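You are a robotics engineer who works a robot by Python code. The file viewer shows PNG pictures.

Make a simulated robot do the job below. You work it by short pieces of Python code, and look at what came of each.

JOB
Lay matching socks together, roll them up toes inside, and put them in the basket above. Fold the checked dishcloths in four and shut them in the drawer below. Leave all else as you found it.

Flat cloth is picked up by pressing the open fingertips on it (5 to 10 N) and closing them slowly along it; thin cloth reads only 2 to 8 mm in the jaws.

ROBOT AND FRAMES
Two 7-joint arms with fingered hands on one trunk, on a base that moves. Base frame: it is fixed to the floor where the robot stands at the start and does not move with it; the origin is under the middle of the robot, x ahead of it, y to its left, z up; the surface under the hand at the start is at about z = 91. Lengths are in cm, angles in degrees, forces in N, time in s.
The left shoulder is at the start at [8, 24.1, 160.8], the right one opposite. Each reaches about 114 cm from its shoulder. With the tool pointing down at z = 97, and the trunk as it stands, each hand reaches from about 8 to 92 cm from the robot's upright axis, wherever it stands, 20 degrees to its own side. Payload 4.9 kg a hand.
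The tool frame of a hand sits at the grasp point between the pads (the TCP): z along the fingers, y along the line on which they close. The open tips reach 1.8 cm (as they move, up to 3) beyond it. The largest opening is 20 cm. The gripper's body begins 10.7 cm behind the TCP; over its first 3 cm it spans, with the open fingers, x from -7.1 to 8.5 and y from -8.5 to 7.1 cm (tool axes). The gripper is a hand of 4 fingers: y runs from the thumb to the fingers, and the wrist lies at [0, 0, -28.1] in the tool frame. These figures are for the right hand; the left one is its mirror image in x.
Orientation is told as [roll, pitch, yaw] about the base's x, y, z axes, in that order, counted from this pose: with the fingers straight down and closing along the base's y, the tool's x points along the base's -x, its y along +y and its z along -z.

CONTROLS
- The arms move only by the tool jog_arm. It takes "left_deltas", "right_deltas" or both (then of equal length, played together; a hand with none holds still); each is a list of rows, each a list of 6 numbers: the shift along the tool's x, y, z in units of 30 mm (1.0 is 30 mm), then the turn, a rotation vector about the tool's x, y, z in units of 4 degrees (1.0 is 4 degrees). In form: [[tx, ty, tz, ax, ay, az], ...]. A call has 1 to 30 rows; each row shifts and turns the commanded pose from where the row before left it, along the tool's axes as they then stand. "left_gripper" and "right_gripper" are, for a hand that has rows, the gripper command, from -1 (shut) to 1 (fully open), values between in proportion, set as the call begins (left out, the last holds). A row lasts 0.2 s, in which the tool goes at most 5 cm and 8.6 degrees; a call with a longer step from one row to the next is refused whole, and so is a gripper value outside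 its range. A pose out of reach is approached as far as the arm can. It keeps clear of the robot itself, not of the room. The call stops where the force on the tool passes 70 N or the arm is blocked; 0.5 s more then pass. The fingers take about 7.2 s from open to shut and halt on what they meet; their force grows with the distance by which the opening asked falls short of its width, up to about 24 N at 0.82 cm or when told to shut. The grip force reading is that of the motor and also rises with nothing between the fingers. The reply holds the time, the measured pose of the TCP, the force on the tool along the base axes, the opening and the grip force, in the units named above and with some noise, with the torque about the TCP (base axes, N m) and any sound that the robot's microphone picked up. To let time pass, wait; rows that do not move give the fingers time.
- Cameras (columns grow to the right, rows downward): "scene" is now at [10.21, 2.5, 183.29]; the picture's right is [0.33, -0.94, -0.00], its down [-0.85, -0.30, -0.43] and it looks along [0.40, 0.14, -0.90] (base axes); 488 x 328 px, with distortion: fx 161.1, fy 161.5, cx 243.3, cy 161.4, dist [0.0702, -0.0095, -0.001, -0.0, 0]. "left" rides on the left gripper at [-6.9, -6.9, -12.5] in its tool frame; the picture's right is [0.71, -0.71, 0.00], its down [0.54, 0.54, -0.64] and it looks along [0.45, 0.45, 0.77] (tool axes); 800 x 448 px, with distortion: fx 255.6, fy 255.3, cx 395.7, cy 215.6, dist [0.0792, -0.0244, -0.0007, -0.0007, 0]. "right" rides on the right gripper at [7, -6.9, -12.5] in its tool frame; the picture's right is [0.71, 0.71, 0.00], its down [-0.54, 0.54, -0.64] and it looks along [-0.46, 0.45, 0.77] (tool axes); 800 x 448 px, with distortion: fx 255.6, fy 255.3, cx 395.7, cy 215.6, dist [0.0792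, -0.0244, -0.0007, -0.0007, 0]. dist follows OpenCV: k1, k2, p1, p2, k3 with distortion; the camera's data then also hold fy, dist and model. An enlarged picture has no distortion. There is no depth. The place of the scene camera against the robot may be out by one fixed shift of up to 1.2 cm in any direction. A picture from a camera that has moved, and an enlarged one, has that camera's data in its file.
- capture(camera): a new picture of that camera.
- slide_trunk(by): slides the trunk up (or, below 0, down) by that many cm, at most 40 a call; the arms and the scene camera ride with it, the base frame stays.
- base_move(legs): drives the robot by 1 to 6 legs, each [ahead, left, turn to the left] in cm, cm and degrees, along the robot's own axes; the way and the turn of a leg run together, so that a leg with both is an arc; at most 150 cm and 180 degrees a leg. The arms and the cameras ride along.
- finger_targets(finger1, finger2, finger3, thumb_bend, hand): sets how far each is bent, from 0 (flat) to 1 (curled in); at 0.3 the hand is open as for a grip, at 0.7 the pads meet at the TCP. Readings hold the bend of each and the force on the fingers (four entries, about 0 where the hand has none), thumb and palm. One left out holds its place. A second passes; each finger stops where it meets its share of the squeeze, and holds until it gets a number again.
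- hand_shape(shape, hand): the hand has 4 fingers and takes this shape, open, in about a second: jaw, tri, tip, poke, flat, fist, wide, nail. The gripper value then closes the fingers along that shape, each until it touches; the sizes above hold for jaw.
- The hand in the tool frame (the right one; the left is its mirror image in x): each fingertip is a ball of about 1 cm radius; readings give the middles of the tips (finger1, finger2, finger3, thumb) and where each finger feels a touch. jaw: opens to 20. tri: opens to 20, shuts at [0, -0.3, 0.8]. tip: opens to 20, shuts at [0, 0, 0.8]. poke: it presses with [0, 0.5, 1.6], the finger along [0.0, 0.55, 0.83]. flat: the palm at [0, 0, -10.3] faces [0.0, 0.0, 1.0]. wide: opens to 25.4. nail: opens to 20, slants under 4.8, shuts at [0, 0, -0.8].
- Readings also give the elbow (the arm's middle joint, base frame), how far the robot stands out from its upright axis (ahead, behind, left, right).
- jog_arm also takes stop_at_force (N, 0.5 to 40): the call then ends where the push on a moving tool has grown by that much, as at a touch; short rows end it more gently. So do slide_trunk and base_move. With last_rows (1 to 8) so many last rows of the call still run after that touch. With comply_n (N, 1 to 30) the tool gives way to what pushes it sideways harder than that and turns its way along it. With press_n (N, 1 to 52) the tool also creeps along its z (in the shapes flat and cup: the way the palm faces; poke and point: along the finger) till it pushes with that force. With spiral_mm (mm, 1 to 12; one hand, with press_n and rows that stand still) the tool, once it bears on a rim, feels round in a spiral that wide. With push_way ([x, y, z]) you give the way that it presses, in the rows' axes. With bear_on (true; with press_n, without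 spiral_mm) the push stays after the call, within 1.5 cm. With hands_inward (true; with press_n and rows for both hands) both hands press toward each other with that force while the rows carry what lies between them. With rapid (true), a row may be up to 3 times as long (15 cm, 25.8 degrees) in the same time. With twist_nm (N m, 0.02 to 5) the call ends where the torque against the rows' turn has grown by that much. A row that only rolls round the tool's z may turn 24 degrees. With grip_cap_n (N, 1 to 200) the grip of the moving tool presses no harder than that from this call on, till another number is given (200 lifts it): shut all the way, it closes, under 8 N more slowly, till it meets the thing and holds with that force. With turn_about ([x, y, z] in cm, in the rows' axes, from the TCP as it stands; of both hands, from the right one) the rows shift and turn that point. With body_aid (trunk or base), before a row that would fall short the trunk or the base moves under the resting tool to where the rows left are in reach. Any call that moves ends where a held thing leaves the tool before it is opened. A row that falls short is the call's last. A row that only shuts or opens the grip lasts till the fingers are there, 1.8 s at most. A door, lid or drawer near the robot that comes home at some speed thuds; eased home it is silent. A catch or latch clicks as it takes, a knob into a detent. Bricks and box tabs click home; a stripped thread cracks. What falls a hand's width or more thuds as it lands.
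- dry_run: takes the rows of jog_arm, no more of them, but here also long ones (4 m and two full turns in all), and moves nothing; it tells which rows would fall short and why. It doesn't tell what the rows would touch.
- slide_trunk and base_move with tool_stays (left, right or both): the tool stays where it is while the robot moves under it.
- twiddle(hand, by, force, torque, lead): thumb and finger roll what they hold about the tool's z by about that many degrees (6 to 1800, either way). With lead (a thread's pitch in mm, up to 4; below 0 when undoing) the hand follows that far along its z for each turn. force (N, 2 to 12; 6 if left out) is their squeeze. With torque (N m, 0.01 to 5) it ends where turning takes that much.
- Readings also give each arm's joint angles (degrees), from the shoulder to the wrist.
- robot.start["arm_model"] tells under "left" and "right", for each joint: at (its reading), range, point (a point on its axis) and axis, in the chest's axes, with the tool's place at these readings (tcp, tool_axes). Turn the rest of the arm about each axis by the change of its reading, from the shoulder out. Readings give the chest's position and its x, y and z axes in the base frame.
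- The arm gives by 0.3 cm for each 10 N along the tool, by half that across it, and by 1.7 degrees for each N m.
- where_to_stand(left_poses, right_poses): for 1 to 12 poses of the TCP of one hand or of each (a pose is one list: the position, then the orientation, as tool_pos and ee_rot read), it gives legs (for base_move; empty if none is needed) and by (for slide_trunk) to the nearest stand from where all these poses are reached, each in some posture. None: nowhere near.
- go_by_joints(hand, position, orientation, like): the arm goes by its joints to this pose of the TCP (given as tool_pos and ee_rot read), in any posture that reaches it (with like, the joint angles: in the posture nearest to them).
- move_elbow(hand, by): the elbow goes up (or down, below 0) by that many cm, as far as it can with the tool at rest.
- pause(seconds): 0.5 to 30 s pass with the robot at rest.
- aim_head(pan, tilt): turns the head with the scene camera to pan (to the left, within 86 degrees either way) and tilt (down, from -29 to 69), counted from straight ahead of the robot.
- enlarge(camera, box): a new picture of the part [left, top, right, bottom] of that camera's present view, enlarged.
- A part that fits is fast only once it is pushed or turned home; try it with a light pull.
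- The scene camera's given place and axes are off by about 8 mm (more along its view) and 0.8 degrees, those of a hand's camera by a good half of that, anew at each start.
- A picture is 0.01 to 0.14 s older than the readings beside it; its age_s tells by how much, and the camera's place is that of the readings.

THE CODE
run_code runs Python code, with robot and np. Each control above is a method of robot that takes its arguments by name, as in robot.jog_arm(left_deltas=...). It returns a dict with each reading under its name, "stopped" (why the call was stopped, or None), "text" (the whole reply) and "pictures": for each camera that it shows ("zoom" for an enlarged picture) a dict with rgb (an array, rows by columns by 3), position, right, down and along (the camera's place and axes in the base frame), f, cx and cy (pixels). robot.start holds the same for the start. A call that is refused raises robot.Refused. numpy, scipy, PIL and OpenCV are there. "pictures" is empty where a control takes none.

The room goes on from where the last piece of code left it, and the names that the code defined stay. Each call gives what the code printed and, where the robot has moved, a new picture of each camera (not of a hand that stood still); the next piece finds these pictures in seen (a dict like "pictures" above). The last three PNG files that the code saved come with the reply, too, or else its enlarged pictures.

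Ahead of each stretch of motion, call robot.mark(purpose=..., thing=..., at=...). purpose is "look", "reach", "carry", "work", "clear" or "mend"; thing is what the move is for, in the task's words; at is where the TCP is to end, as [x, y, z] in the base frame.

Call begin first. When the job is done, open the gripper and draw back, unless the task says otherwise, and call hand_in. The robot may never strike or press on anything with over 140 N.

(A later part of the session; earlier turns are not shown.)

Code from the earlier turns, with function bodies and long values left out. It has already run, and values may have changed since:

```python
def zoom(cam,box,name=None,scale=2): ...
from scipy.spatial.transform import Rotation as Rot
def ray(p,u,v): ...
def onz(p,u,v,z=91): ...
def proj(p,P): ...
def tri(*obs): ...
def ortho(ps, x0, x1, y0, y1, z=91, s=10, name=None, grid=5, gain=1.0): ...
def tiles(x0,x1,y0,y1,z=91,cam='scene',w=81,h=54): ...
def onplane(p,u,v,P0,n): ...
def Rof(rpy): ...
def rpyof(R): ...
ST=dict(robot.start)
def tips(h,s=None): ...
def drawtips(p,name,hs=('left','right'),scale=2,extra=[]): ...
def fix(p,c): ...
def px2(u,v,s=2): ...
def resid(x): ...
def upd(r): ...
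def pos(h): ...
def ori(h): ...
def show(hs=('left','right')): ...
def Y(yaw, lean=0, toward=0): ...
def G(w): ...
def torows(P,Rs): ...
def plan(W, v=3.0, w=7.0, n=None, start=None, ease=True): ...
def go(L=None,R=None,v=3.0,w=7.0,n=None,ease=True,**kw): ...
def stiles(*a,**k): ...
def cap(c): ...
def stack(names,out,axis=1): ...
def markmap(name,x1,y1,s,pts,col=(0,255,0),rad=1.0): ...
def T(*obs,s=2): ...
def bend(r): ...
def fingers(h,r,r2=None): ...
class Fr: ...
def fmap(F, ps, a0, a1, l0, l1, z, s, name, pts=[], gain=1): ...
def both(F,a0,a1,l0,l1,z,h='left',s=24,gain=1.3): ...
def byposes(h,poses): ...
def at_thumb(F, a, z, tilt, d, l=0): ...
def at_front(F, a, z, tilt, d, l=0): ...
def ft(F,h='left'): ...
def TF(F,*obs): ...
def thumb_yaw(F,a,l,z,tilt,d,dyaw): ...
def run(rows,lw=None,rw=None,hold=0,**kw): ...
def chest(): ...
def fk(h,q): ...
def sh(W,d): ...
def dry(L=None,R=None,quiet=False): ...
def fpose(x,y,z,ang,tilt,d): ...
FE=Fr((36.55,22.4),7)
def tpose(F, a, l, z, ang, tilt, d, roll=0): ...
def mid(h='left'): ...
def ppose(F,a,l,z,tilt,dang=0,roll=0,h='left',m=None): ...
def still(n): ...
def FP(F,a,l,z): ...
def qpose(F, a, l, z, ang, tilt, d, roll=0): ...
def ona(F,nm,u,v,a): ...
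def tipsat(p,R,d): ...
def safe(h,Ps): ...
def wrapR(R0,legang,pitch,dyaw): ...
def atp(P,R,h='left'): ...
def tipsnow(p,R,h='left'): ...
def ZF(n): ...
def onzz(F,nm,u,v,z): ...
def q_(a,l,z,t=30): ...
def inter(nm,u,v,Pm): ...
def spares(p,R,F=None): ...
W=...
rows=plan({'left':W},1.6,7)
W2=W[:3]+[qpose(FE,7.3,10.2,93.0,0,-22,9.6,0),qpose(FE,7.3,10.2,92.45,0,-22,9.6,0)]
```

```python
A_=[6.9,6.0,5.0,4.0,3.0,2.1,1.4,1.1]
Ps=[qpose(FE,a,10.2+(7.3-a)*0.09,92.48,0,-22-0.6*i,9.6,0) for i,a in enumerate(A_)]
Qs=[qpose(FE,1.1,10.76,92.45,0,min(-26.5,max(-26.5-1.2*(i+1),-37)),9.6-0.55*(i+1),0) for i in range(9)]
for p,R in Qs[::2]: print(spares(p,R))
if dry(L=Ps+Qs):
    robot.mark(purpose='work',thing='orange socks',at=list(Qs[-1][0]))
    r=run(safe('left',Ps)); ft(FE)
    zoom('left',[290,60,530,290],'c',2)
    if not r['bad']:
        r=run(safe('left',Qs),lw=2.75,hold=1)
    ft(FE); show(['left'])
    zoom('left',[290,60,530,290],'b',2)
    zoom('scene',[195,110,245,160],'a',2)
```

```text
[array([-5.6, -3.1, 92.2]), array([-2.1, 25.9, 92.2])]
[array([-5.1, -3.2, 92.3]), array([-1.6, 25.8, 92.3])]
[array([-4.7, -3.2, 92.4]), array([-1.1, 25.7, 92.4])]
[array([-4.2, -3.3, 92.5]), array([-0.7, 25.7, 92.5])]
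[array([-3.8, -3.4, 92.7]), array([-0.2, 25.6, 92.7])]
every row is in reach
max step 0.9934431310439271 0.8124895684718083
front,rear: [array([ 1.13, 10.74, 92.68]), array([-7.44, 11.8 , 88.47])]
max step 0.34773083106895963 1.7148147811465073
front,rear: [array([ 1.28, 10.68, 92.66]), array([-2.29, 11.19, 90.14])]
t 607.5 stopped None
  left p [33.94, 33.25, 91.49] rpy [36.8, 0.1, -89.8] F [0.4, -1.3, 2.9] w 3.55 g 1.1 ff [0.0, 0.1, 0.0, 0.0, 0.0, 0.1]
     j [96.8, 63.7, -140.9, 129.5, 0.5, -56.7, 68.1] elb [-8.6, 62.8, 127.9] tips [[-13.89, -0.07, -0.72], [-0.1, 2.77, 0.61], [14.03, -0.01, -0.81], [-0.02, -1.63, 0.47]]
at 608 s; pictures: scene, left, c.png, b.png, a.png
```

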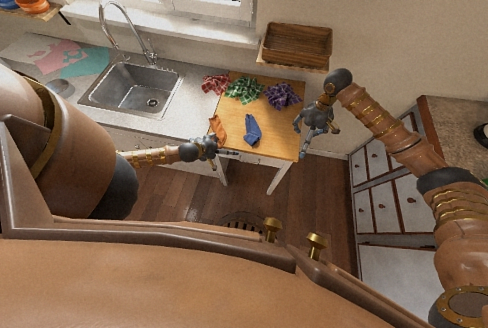

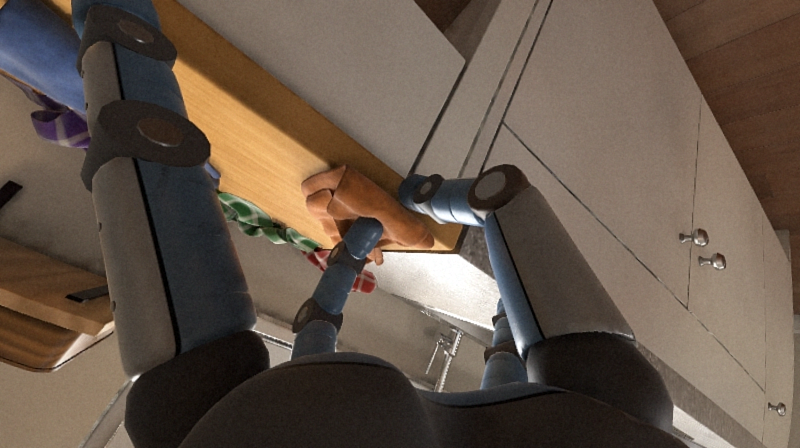

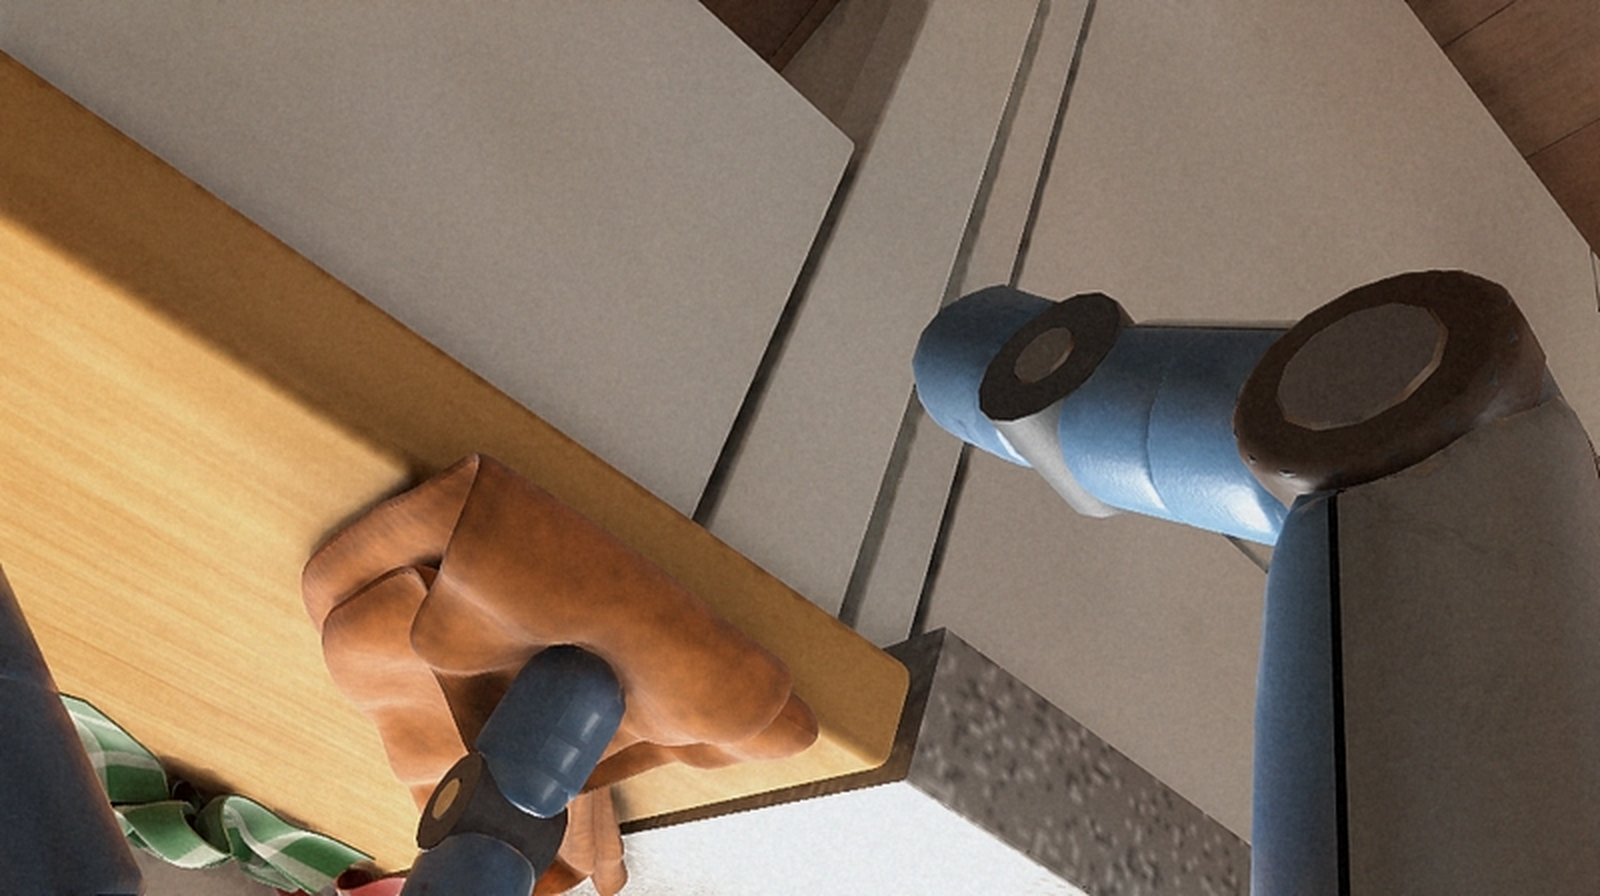

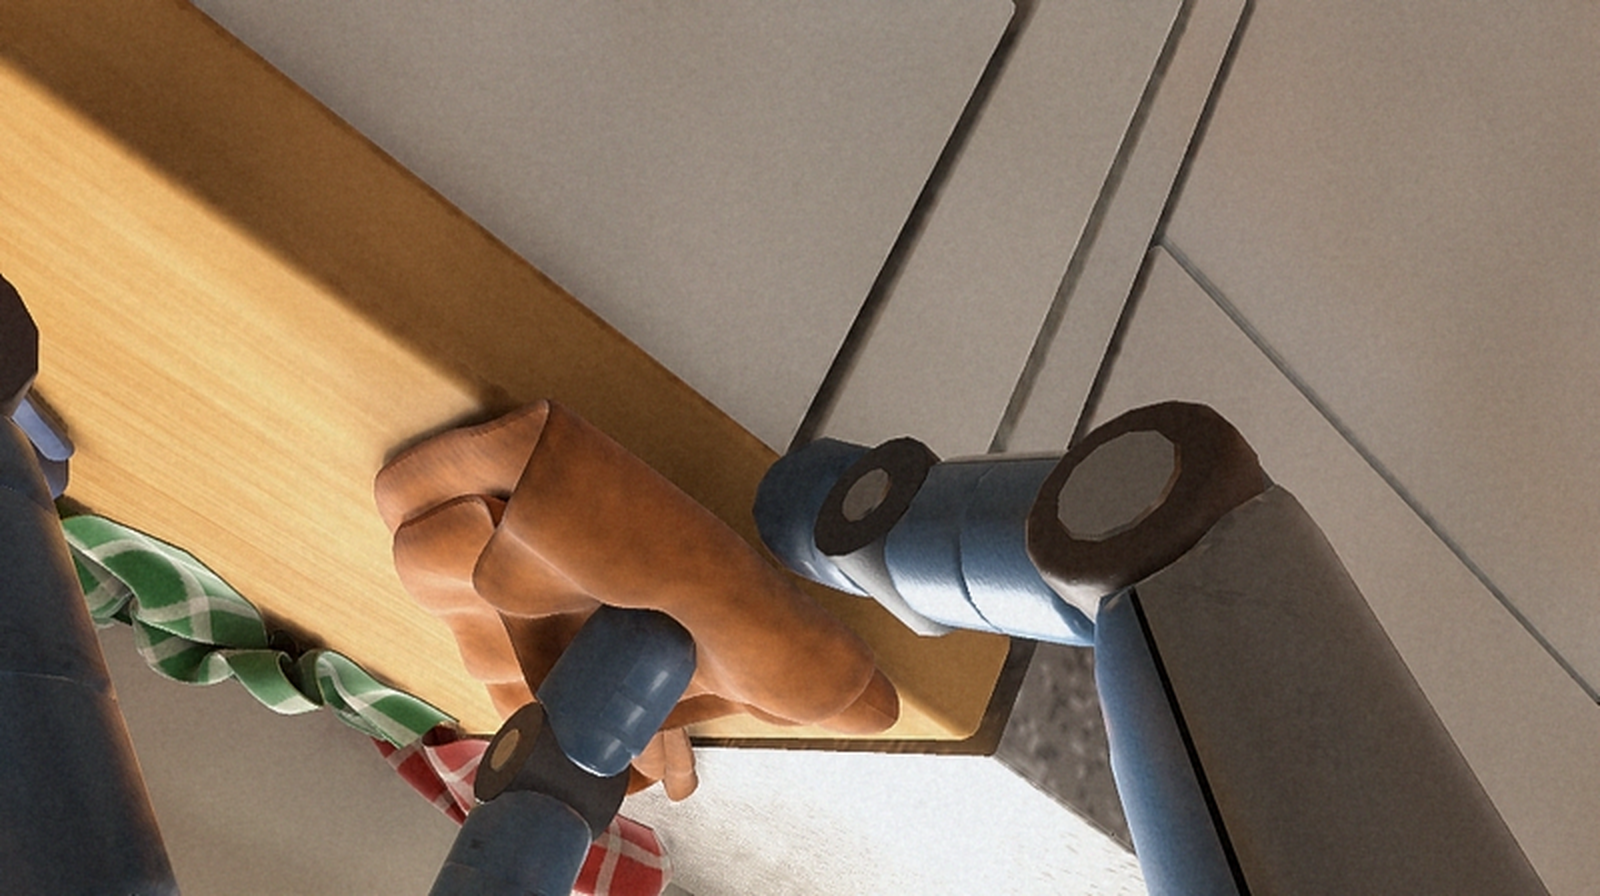

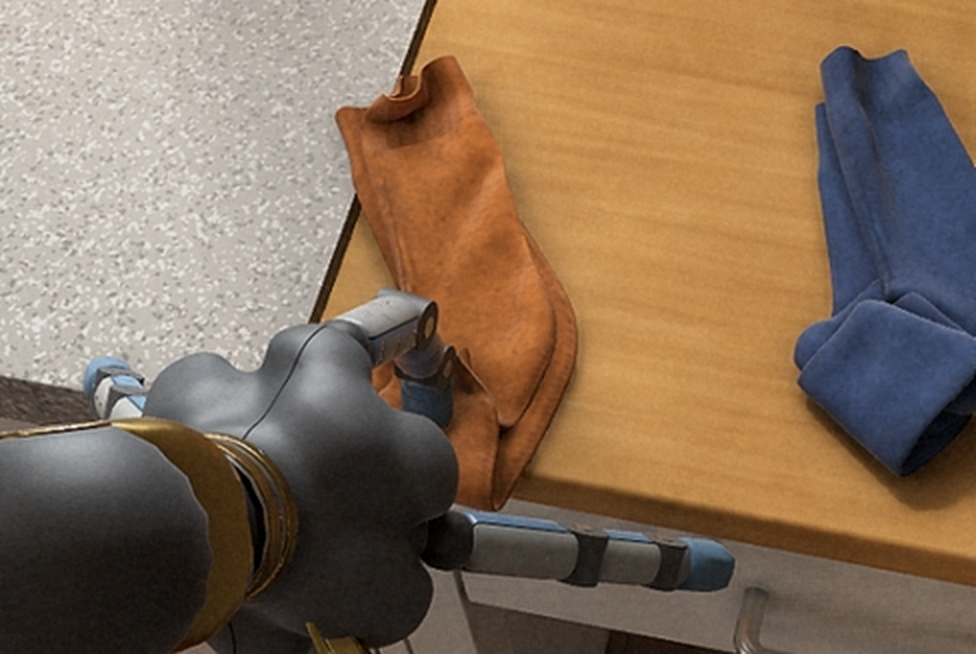

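```python
print('fold R',TF(FE,('b',548,402),('a',497,511)))
print('fold mid',[np.round(ona(FE,'b',720,530,a),1) for a in (-1,-1.5,-2,-2.5)])
print('fold L',[np.round(ona(FE,'b',873,665,a),1) for a in (-1,-1.5,-2,-2.5)])
both(FE,-6,22,0,24,91.8)
```

```text
fold R (array([-2.29,  6.83, 91.48]), [0.3, 0.3])
fold mid [array([-1. , 10.5, 91.1]), array([-1.5, 10.4, 91.3]), array([-2. , 10.2, 91.5]), array([-2.5, 10. , 91.7])]
fold L [array([-1. , 14.1, 91.4]), array([-1.5, 13.8, 91.6]), array([-2. , 13.5, 91.9]), array([-2.5, 13.2, 92.1])]
at 608 s; pictures: o.png
```

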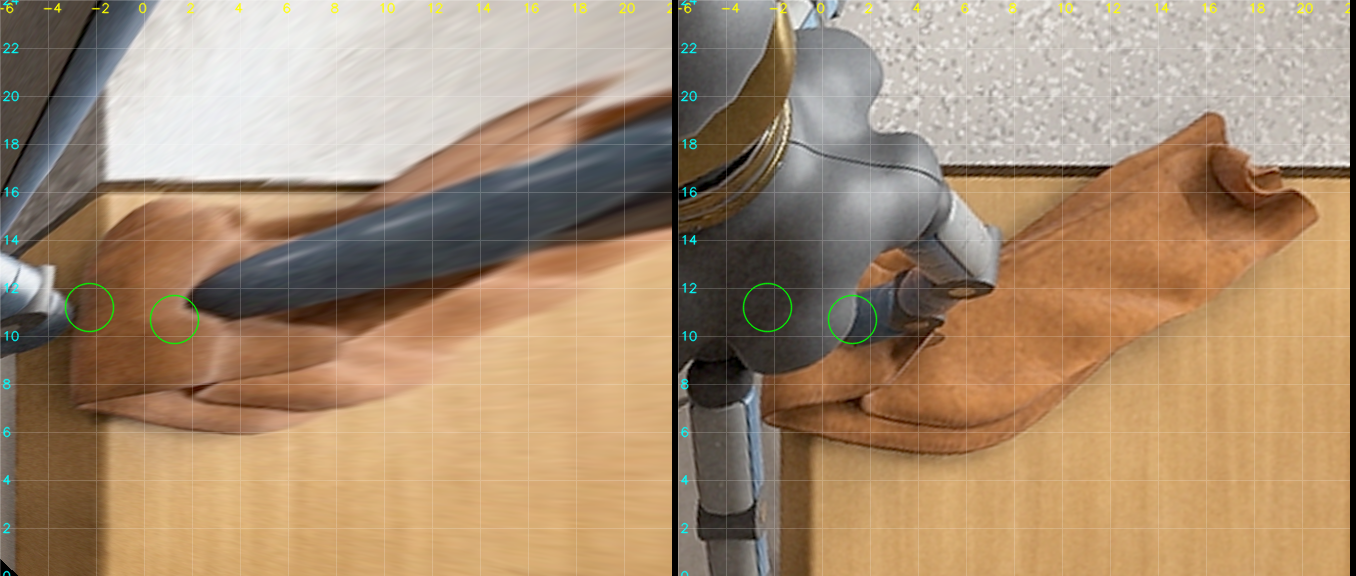

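```python
Ft=tips('left')[1]; R_=ori('left'); p_=pos('left')
def about(P,p,R,axis,deg):
    Q=Rot.from_rotvec(np.array(axis)/np.linalg.norm(axis)*np.radians(deg)).as_matrix()
    return (P+Q@(p-P),Q@R)
ax=np.array([0,-1.0,0])
for dg in (3,5,6,7):
    q=about(Ft,p_,R_,ax,dg); print(dg,rpyof(q[1]),dry(L=[q]))
```

```text
every row is in reach
3 [ 39.8    0.09 -89.8 ] True
every row is in reach
5 [ 41.8    0.08 -89.79] True
every row is in reach
6 [ 42.8    0.08 -89.79] True
every row is in reach
7 [ 43.8    0.07 -89.79] True
at 608 s; pictures: scene
```

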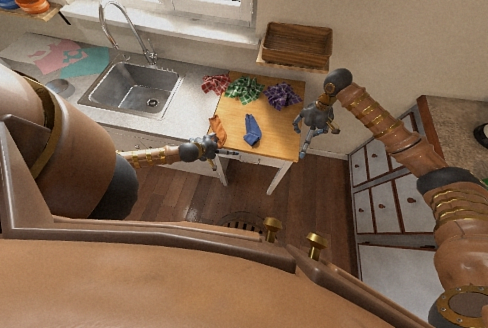

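```python
robot.mark(purpose='reach',thing='first fold of the orange socks',at=list(pos('left')))
r=run(safe('left',[about(Ft,p_,R_,ax,6)]))
r=upd(robot.finger_targets(hand='left',thumb_bend=bend(0.75)))
ft(FE); print(np.round(ST['left_fingertips'],2))
zoom('left',[290,60,530,290],'c',2)
```

```text
max step 0.2969132106167313 6.000000000000002
STOPPED: stopped in row 1 (left hand): the held thing left the tool; the commanded pose is now the measured one
front,rear: [array([ 1.  , 10.78, 92.69]), array([-1.17, 11.12, 90.94])]
[[-13.14  -0.03  -0.07]
 [ -0.09   2.41   0.47]
 [ 13.41   0.1   -0.31]
 [ -0.03  -0.39   0.27]]
at 610 s; pictures: scene, left, c.png
```

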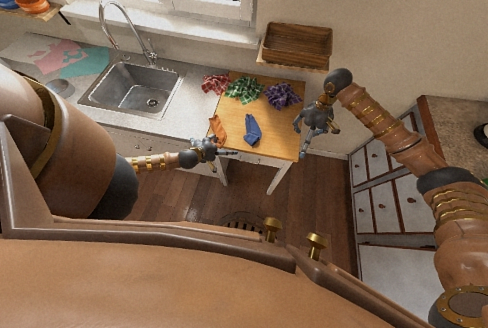

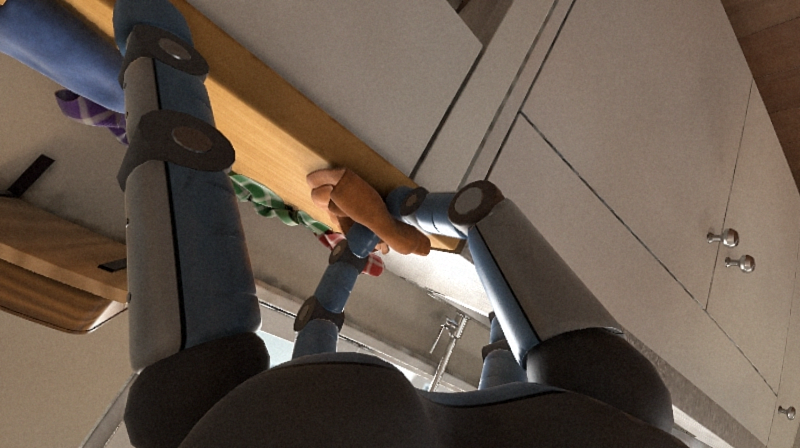

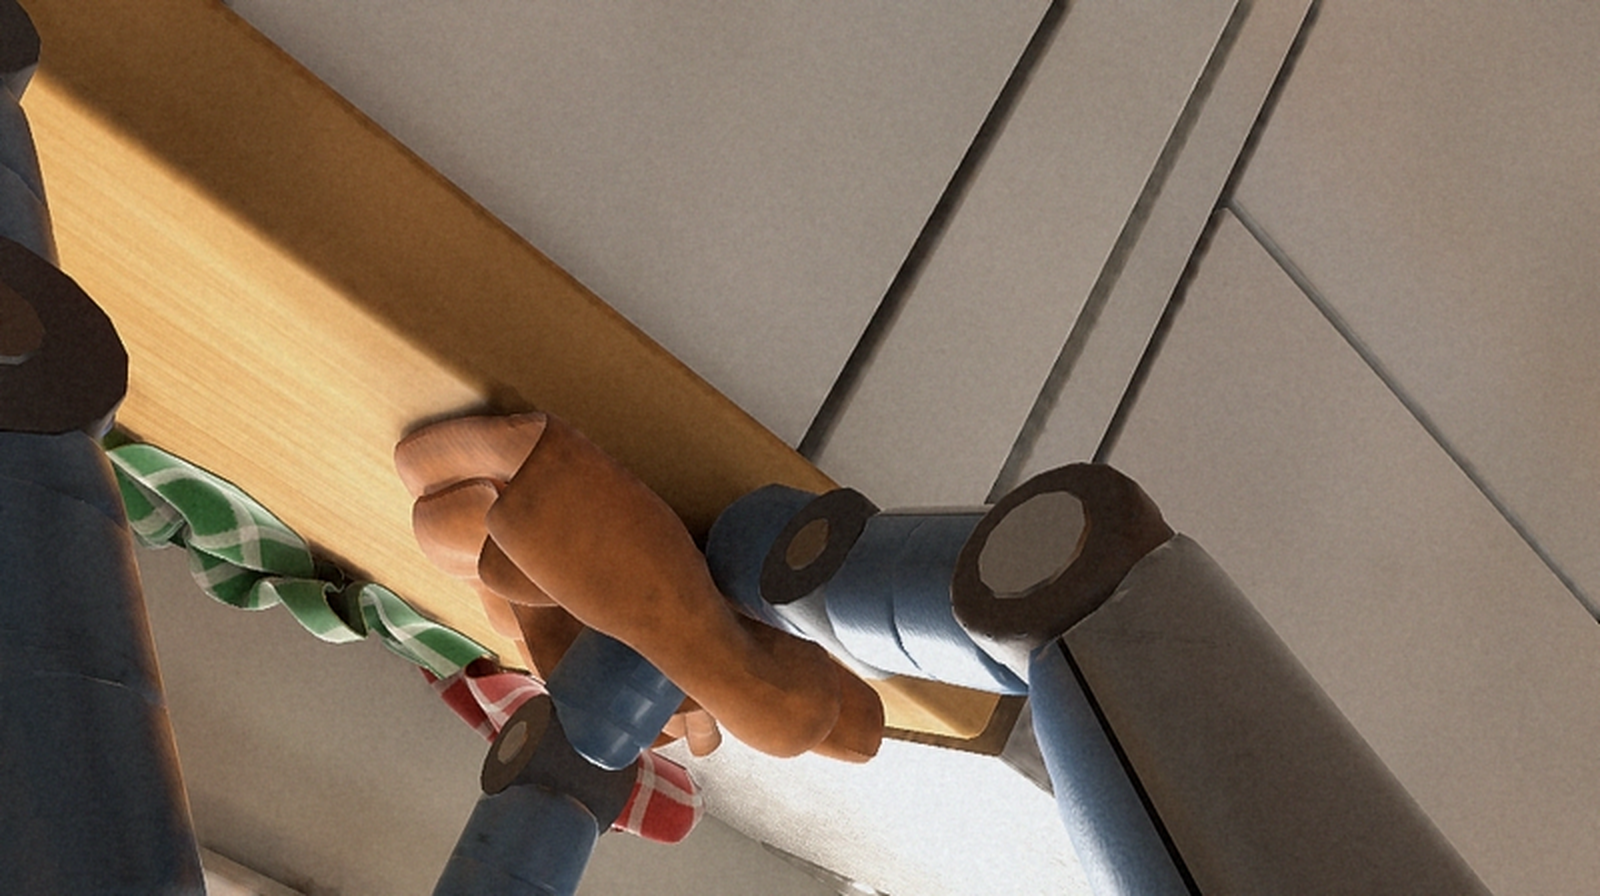

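```python
Ft=tips('left')[1]; R_=ori('left'); p_=pos('left'); print(rpyof(R_))
Ps=[about(Ft,p_,R_,ax,-7),about(Ft,p_,R_,ax,-14)]
Ps=[(Ps[0][0]+[0,0,0.1],Ps[0][1]),(Ps[1][0]+[0,0,0.3],Ps[1][1])]
r=run(safe('left',Ps)); ft(FE)
r=upd(robot.finger_targets(hand='left',finger1=0,finger3=0,finger2=0.72,thumb_bend=0.76))
ft(FE); show(['left'])
zoom('left',[290,60,530,290],'b',2)
zoom('scene',[195,110,245,160],'a',2)
```

```text
[ 42.7   0.6 -89.8]
max step 0.4916289996497354 7.000000000000001
front,rear: [array([ 0.78, 10.95, 92.84]), array([-1.65, 11.14, 91.14])]
front,rear: [array([ 0.86, 10.87, 92.82]), array([-1.44, 11.2 , 91.84])]
t 612.5 stopped None
  left p [33.84, 33.29, 92.15] rpy [28.7, -0.1, -89.8] F [-0.6, -1.9, 5.0] w 11.53 g 0.1 ff [0.0, 0.0, 0.0, 0.1, 0.0, 0.1]
     j [88.0, 69.3, -136.6, 130.2, 13.8, -60.4, 70.5] elb [-2.4, 64.7, 131.9] tips [[-12.97, 0.06, 0.0], [-0.01, 2.28, 0.49], [13.68, -0.01, -0.64], [0.05, -0.22, 0.23]]
at 613 s; pictures: scene, left, b.png, a.png
```

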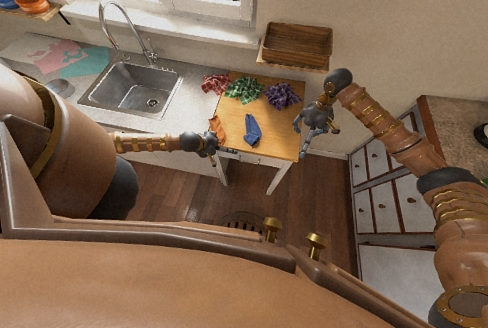

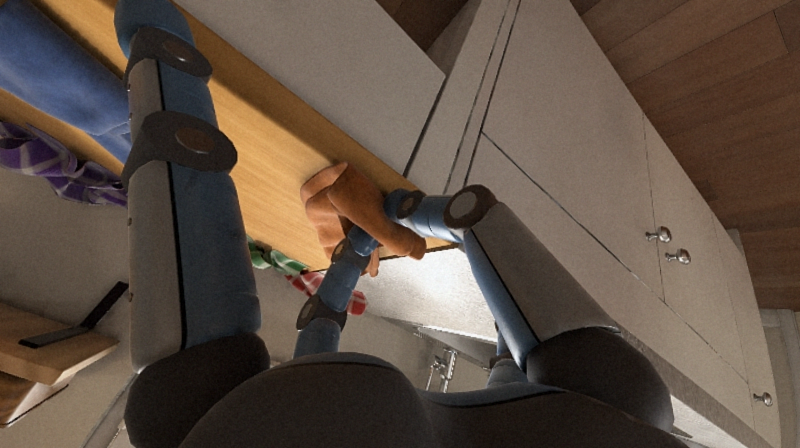

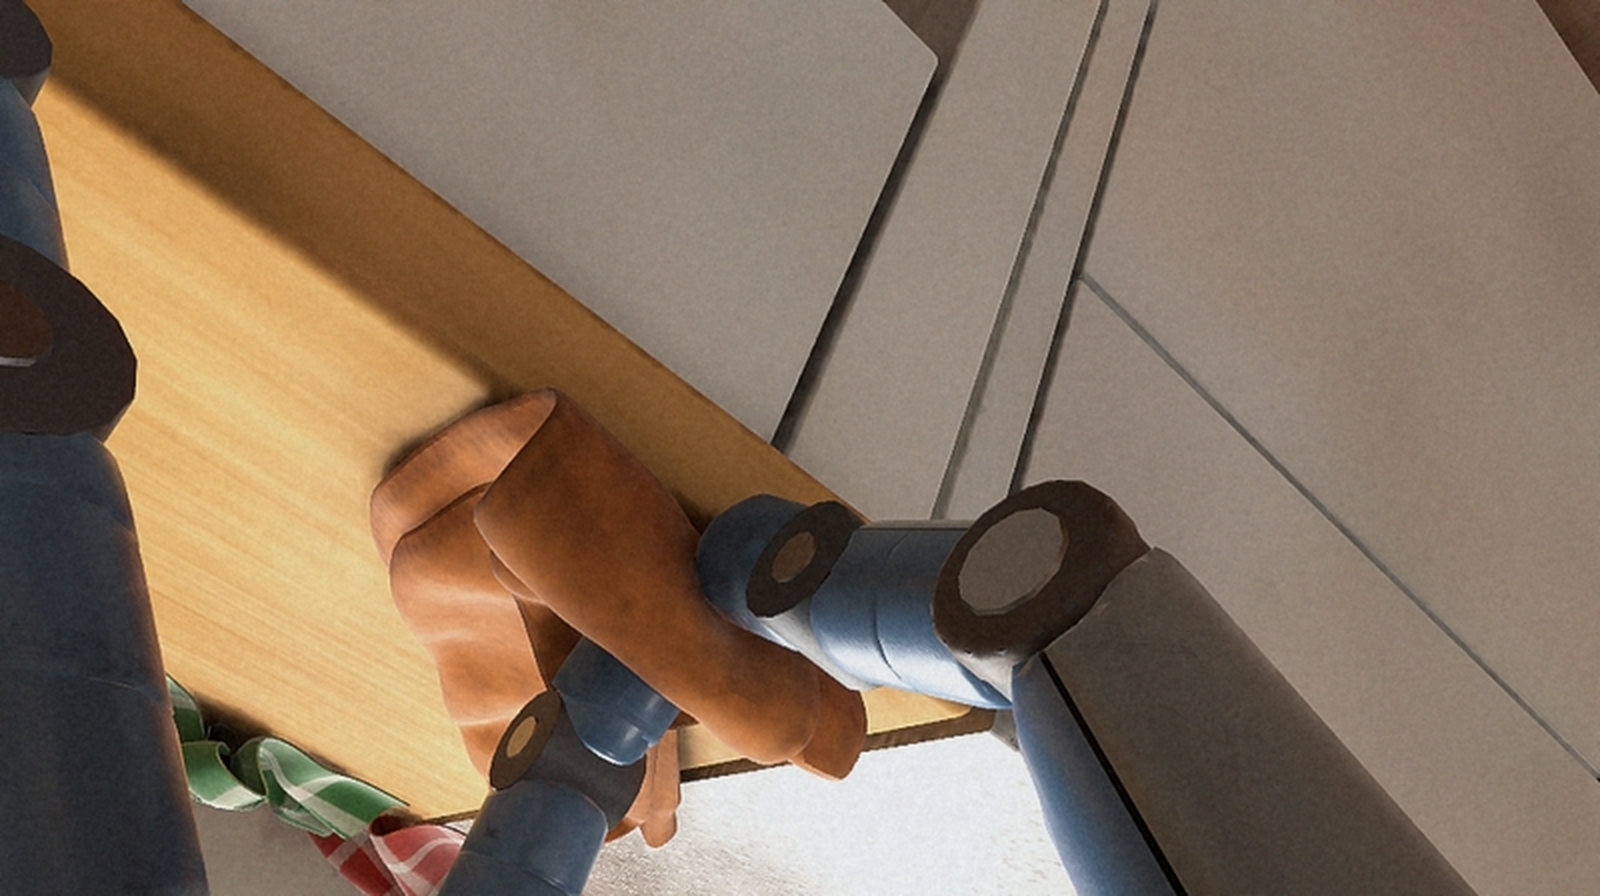

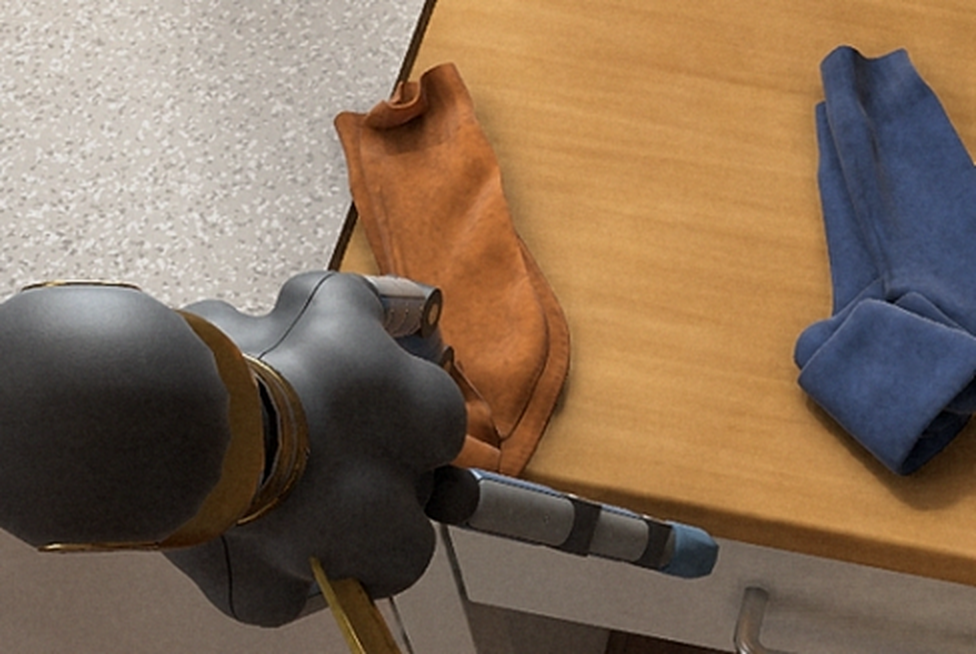

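```python
seq=[(-0.15,11.03,93.0,-26,-7,0),(0.3,11.05,93.8,-20,-6,0),(0.9,11.1,94.6,-13,-5,-1),(1.7,11.1,95.3,-6,-3,-2),(2.6,11.15,95.8,1,-1,-2),(3.6,11.2,96.0,8,1,-3),(4.5,11.25,95.95,15,3,-3),(5.3,11.3,95.75,22,5,-4),(6.0,11.35,95.45,29,6,-4),(6.5,11.4,95.1,36,7,-4),(6.9,11.4,94.7,42,8,-4)]
Ps=[ppose(FE,a,l,z,t,da,ro) for a,l,z,t,da,ro in seq]
if dry(L=Ps):
    robot.mark(purpose='work',thing='orange socks',at=list(Ps[-1][0]))
    r=run(safe('left',Ps[:6]))
    zoom('left',[290,60,530,290],'c',2)
    if not r['bad']: r=run(safe('left',Ps[6:]))
    ft(FE); show(['left'])
    zoom('left',[290,60,530,290],'b',2)
    zoom('scene',[195,110,245,160],'a',2)
```

```text
every row is in reach
max step 1.1688955612186405 7.297994053748159
max step 1.0300866498393995 7.230789407927245
front,rear: [array([ 7.43, 11.37, 93.22]), array([ 6.24, 11.35, 95.44])]
t 616.2 stopped None
  left p [41.5, 34.48, 95.63] rpy [-41.8, -4.3, -75.2] F [-1.2, -1.0, 2.7] w 11.53 g 0.1 ff [0.0, 0.0, 0.0, 0.1, 0.0, 0.0]
     j [49.3, 71.9, -111.0, 69.8, 107.6, -95.7, 34.3] elb [23.7, 53.4, 135.2] tips [[-12.97, 0.06, 0.0], [0.02, 2.38, 1.11], [13.92, 0.05, -0.86], [0.0, 0.02, 0.24]]
at 617 s; pictures: scene, left, c.png, b.png, a.png
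```

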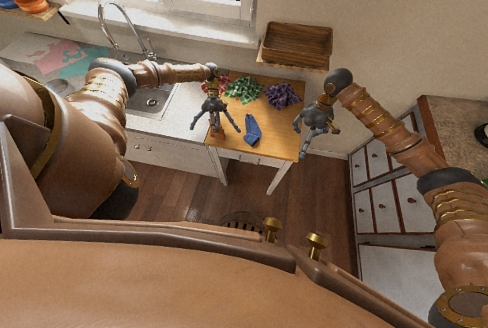

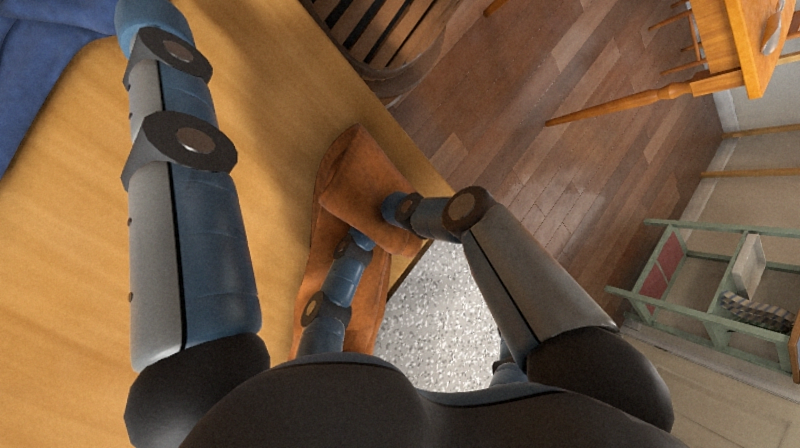

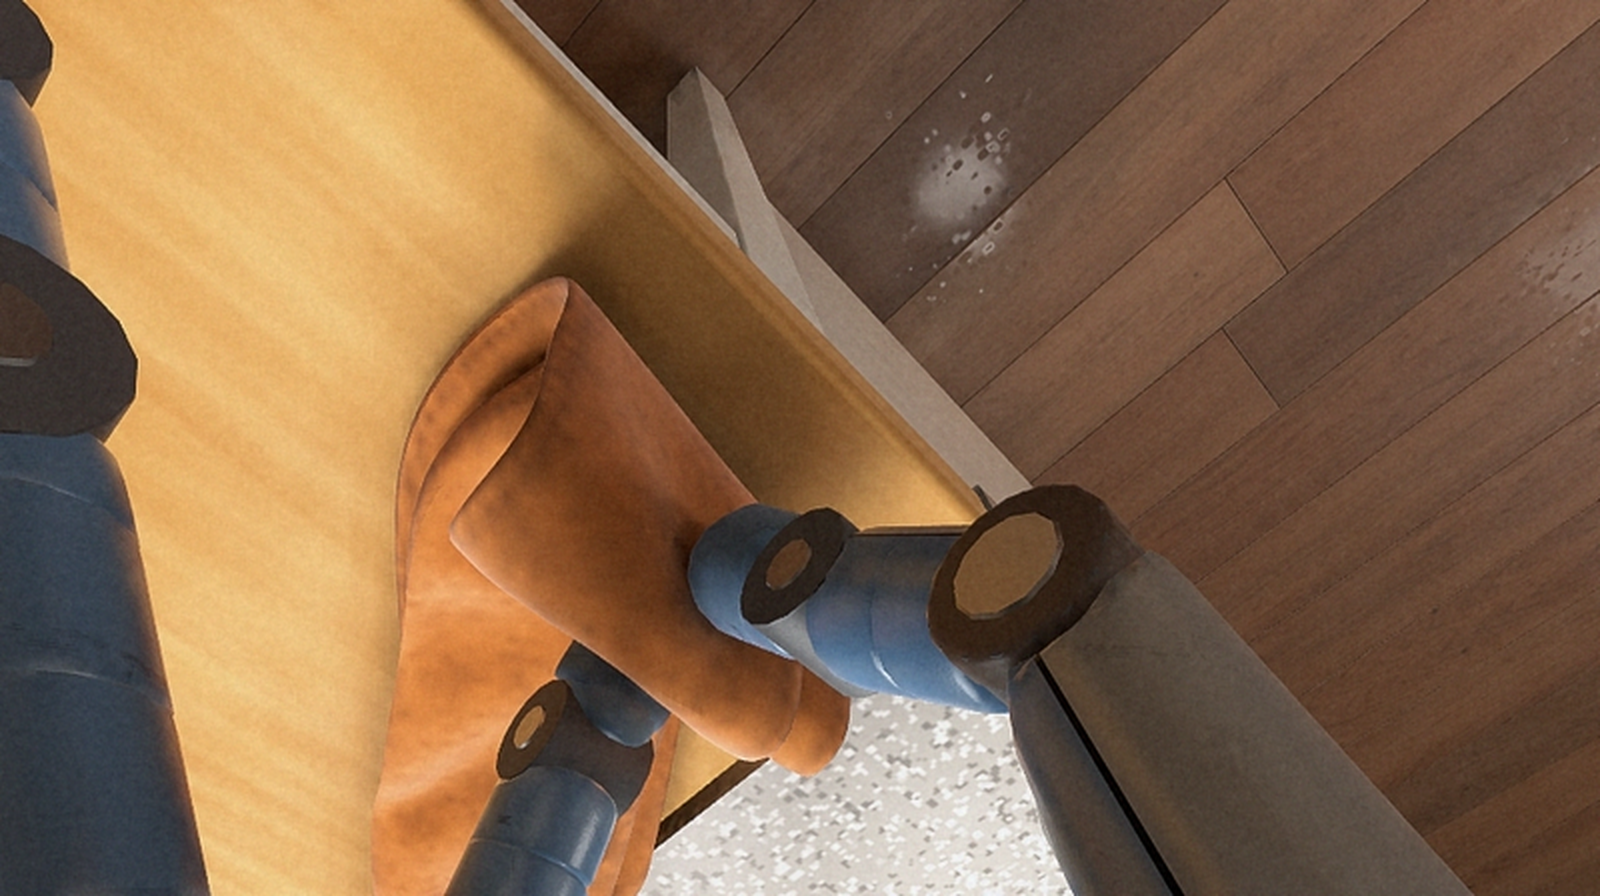

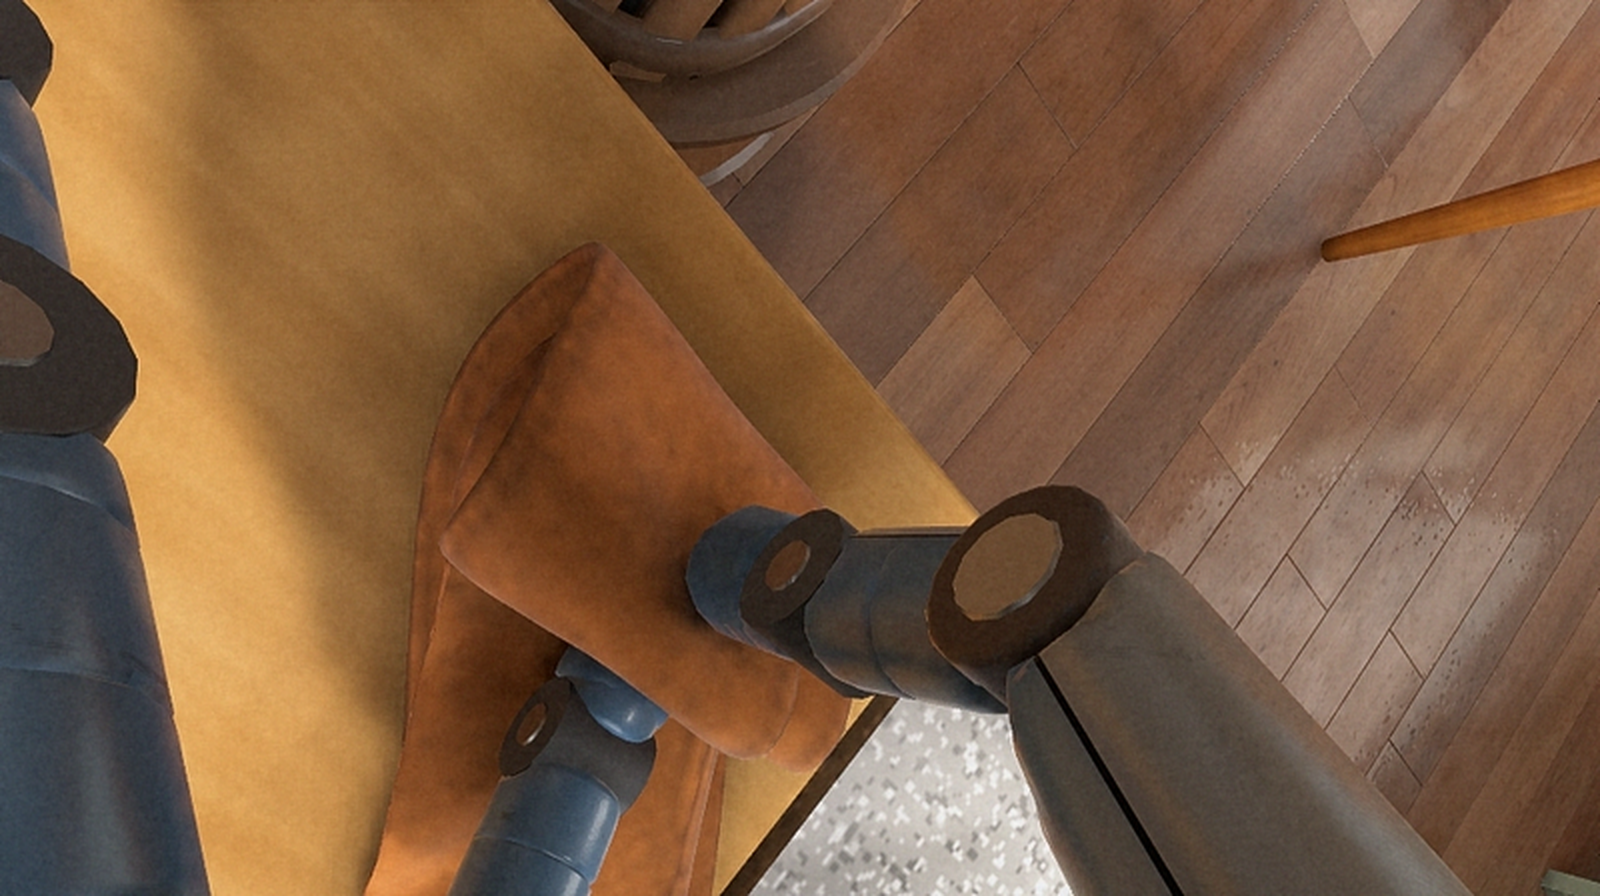

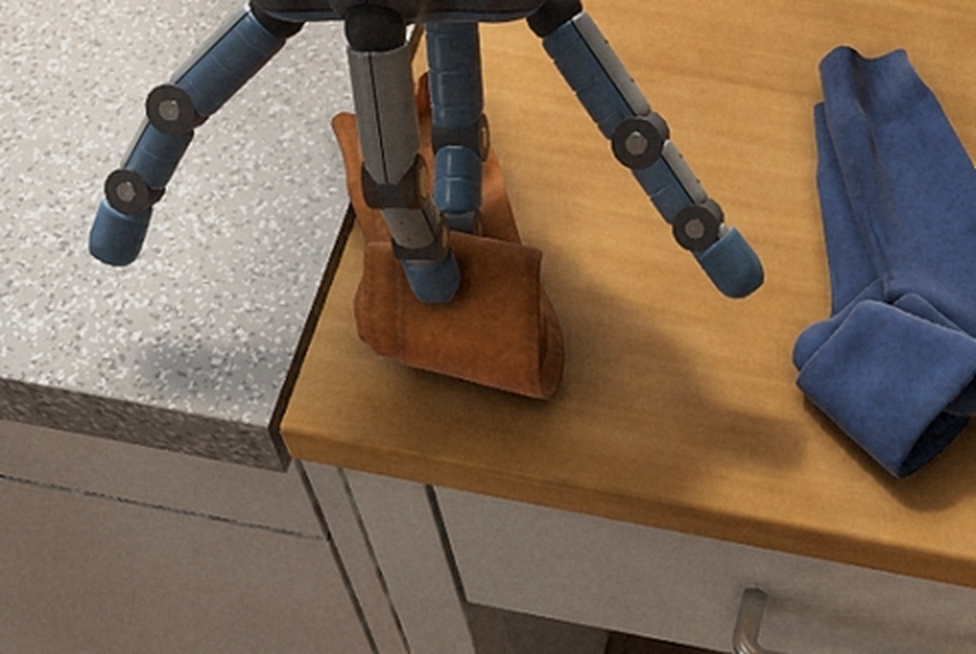

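```python
tt=np.array(ST['left_fingertips']); mF=tt[1].copy(); mT=tt[3].copy()
Ps=[ppose(FE,a,11.4,z,t,8,-4,m=mF) for a,z,t in [(7.55,93.25,34),(7.7,93.25,26),(7.8,93.25,18),(7.9,93.25,10),(8.0,93.25,2)]]
t0=FE.of(Ps[-1][0]+Ps[-1][1]@mT); print('thumb',t0)
Qs=[]
for i in range(1,12):
    y=max(-0.27*i,-2.9); f=min(i/4,1)
    m=np.array([0,y,0.24+0.56*min(i/3,1)])
    Qs.append(ppose(FE,t0[0],t0[1],t0[2]+(92.95-t0[2])*f,2-15*f-0.4*max(i-4,0),8,-4,m=m))
if dry(L=Ps+Qs):
    r=run(safe('left',Ps)); ft(FE)
    if not r['bad']: r=run(safe('left',Qs),lw=3.9,hold=1)
    ft(FE); show(['left'])
    zoom('left',[290,60,530,290],'b',2)
    zoom('scene',[195,110,245,160],'a',2)
```

```text
thumb [ 5.69 11.12 94.2 ]
every row is in reach
max step 0.32781982981628166 8.000000000000009
front,rear: [array([ 8.15, 11.36, 93.16]), array([ 5.81, 11.03, 94.31])]
max step 0.291354888991393 3.7634417293611557
front,rear: [array([11.21, 11.94, 94.59]), array([ 5.51, 11.12, 92.93])]
t 621.1 stopped None
  left p [43.25, 34.93, 94.46] rpy [15.5, -4.0, -75.0] F [-0.9, -0.8, 0.3] w 3.95 g 0.1 ff [0.0, 0.0, 0.0, 0.0, 0.1, 0.1]
     j [71.7, 76.2, -121.8, 117.4, 46.3, -61.4, 76.8] elb [10.1, 63.7, 137.8] tips [[-14.29, 0.0, -1.11], [-0.11, 2.97, 0.7], [14.59, 0.04, -1.36], [-0.02, -3.02, 0.76]]
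at 621 s; pictures: scene, left, b.png, a.png
```

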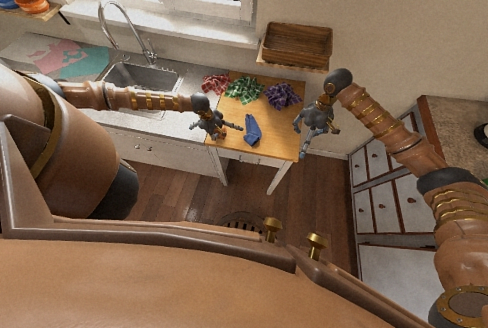

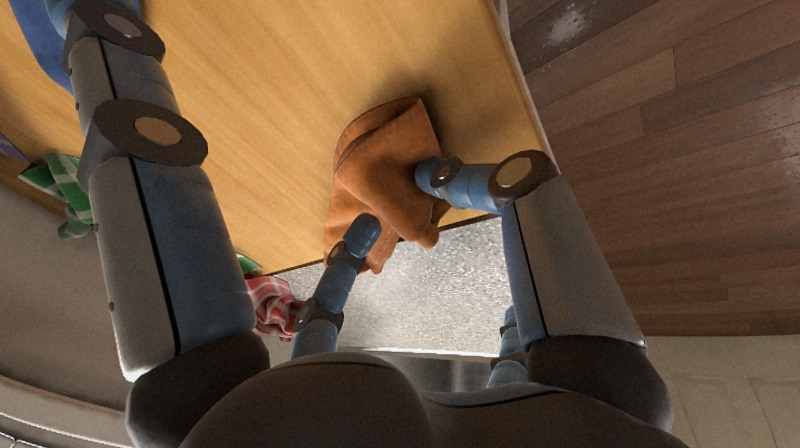

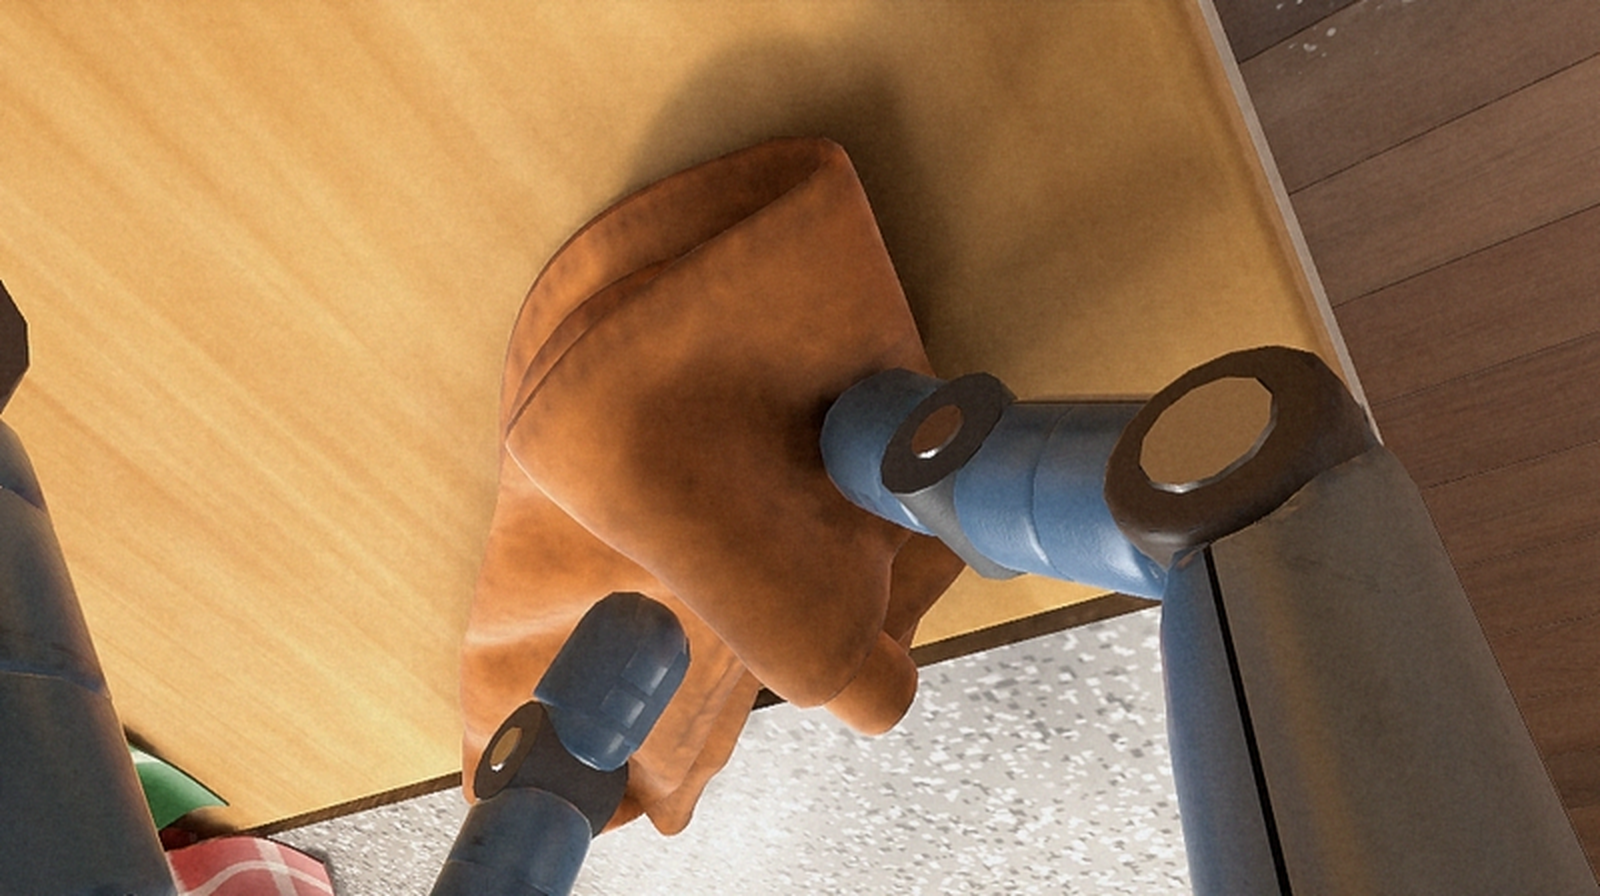

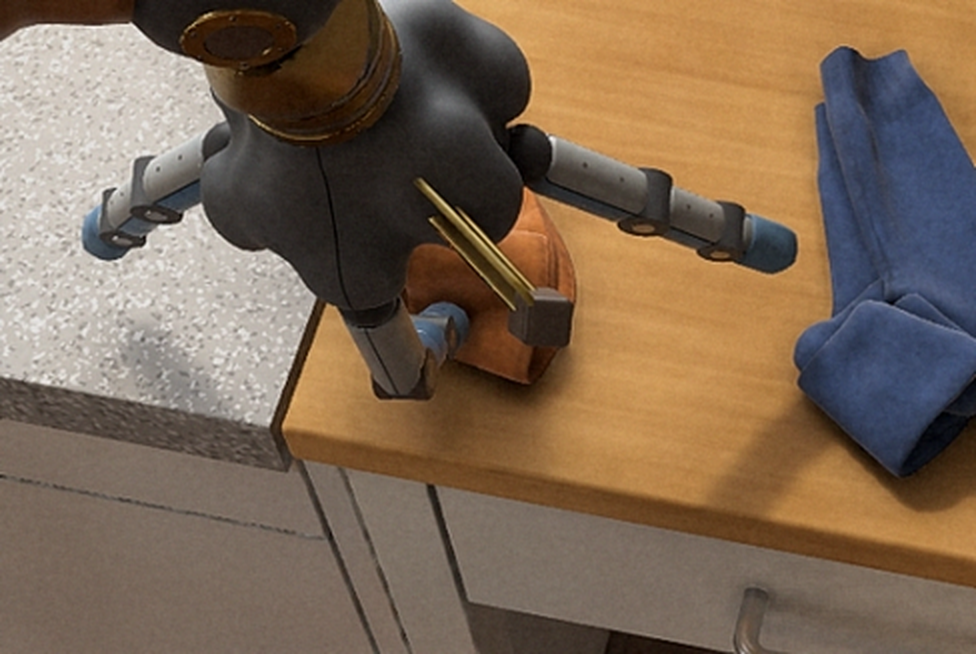

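```python
W=[tpose(FE,5.4,11.1,94.4,14,-17,6.2,-3),tpose(FE,4.4,11.1,95.9,11,-20,7.2,-2),tpose(FE,1.2,11.2,95.9,7,-22,8.8,-1),qpose(FE,7.7,10.8,97.6,4,-22,9.9,0)]
if dry(L=W):
    robot.mark(purpose='reach',thing='orange sock roll',at=list(qpose(FE,7.7,10.8,92.8,4,-22,9.9,0)[0]))
    r=go(L=W,v=1.5,lw=8.0)
    ft(FE)
    zoom('left',[290,60,530,290],'b',2)
    both(FE,-4,24,0,24,92.8)
```

```text
every row is in reach
front,rear: [array([ 7.72, 10.86, 97.61]), array([-1.53, 11.24, 93.93])]
at 623 s; pictures: scene, left, b.png, o.png
```

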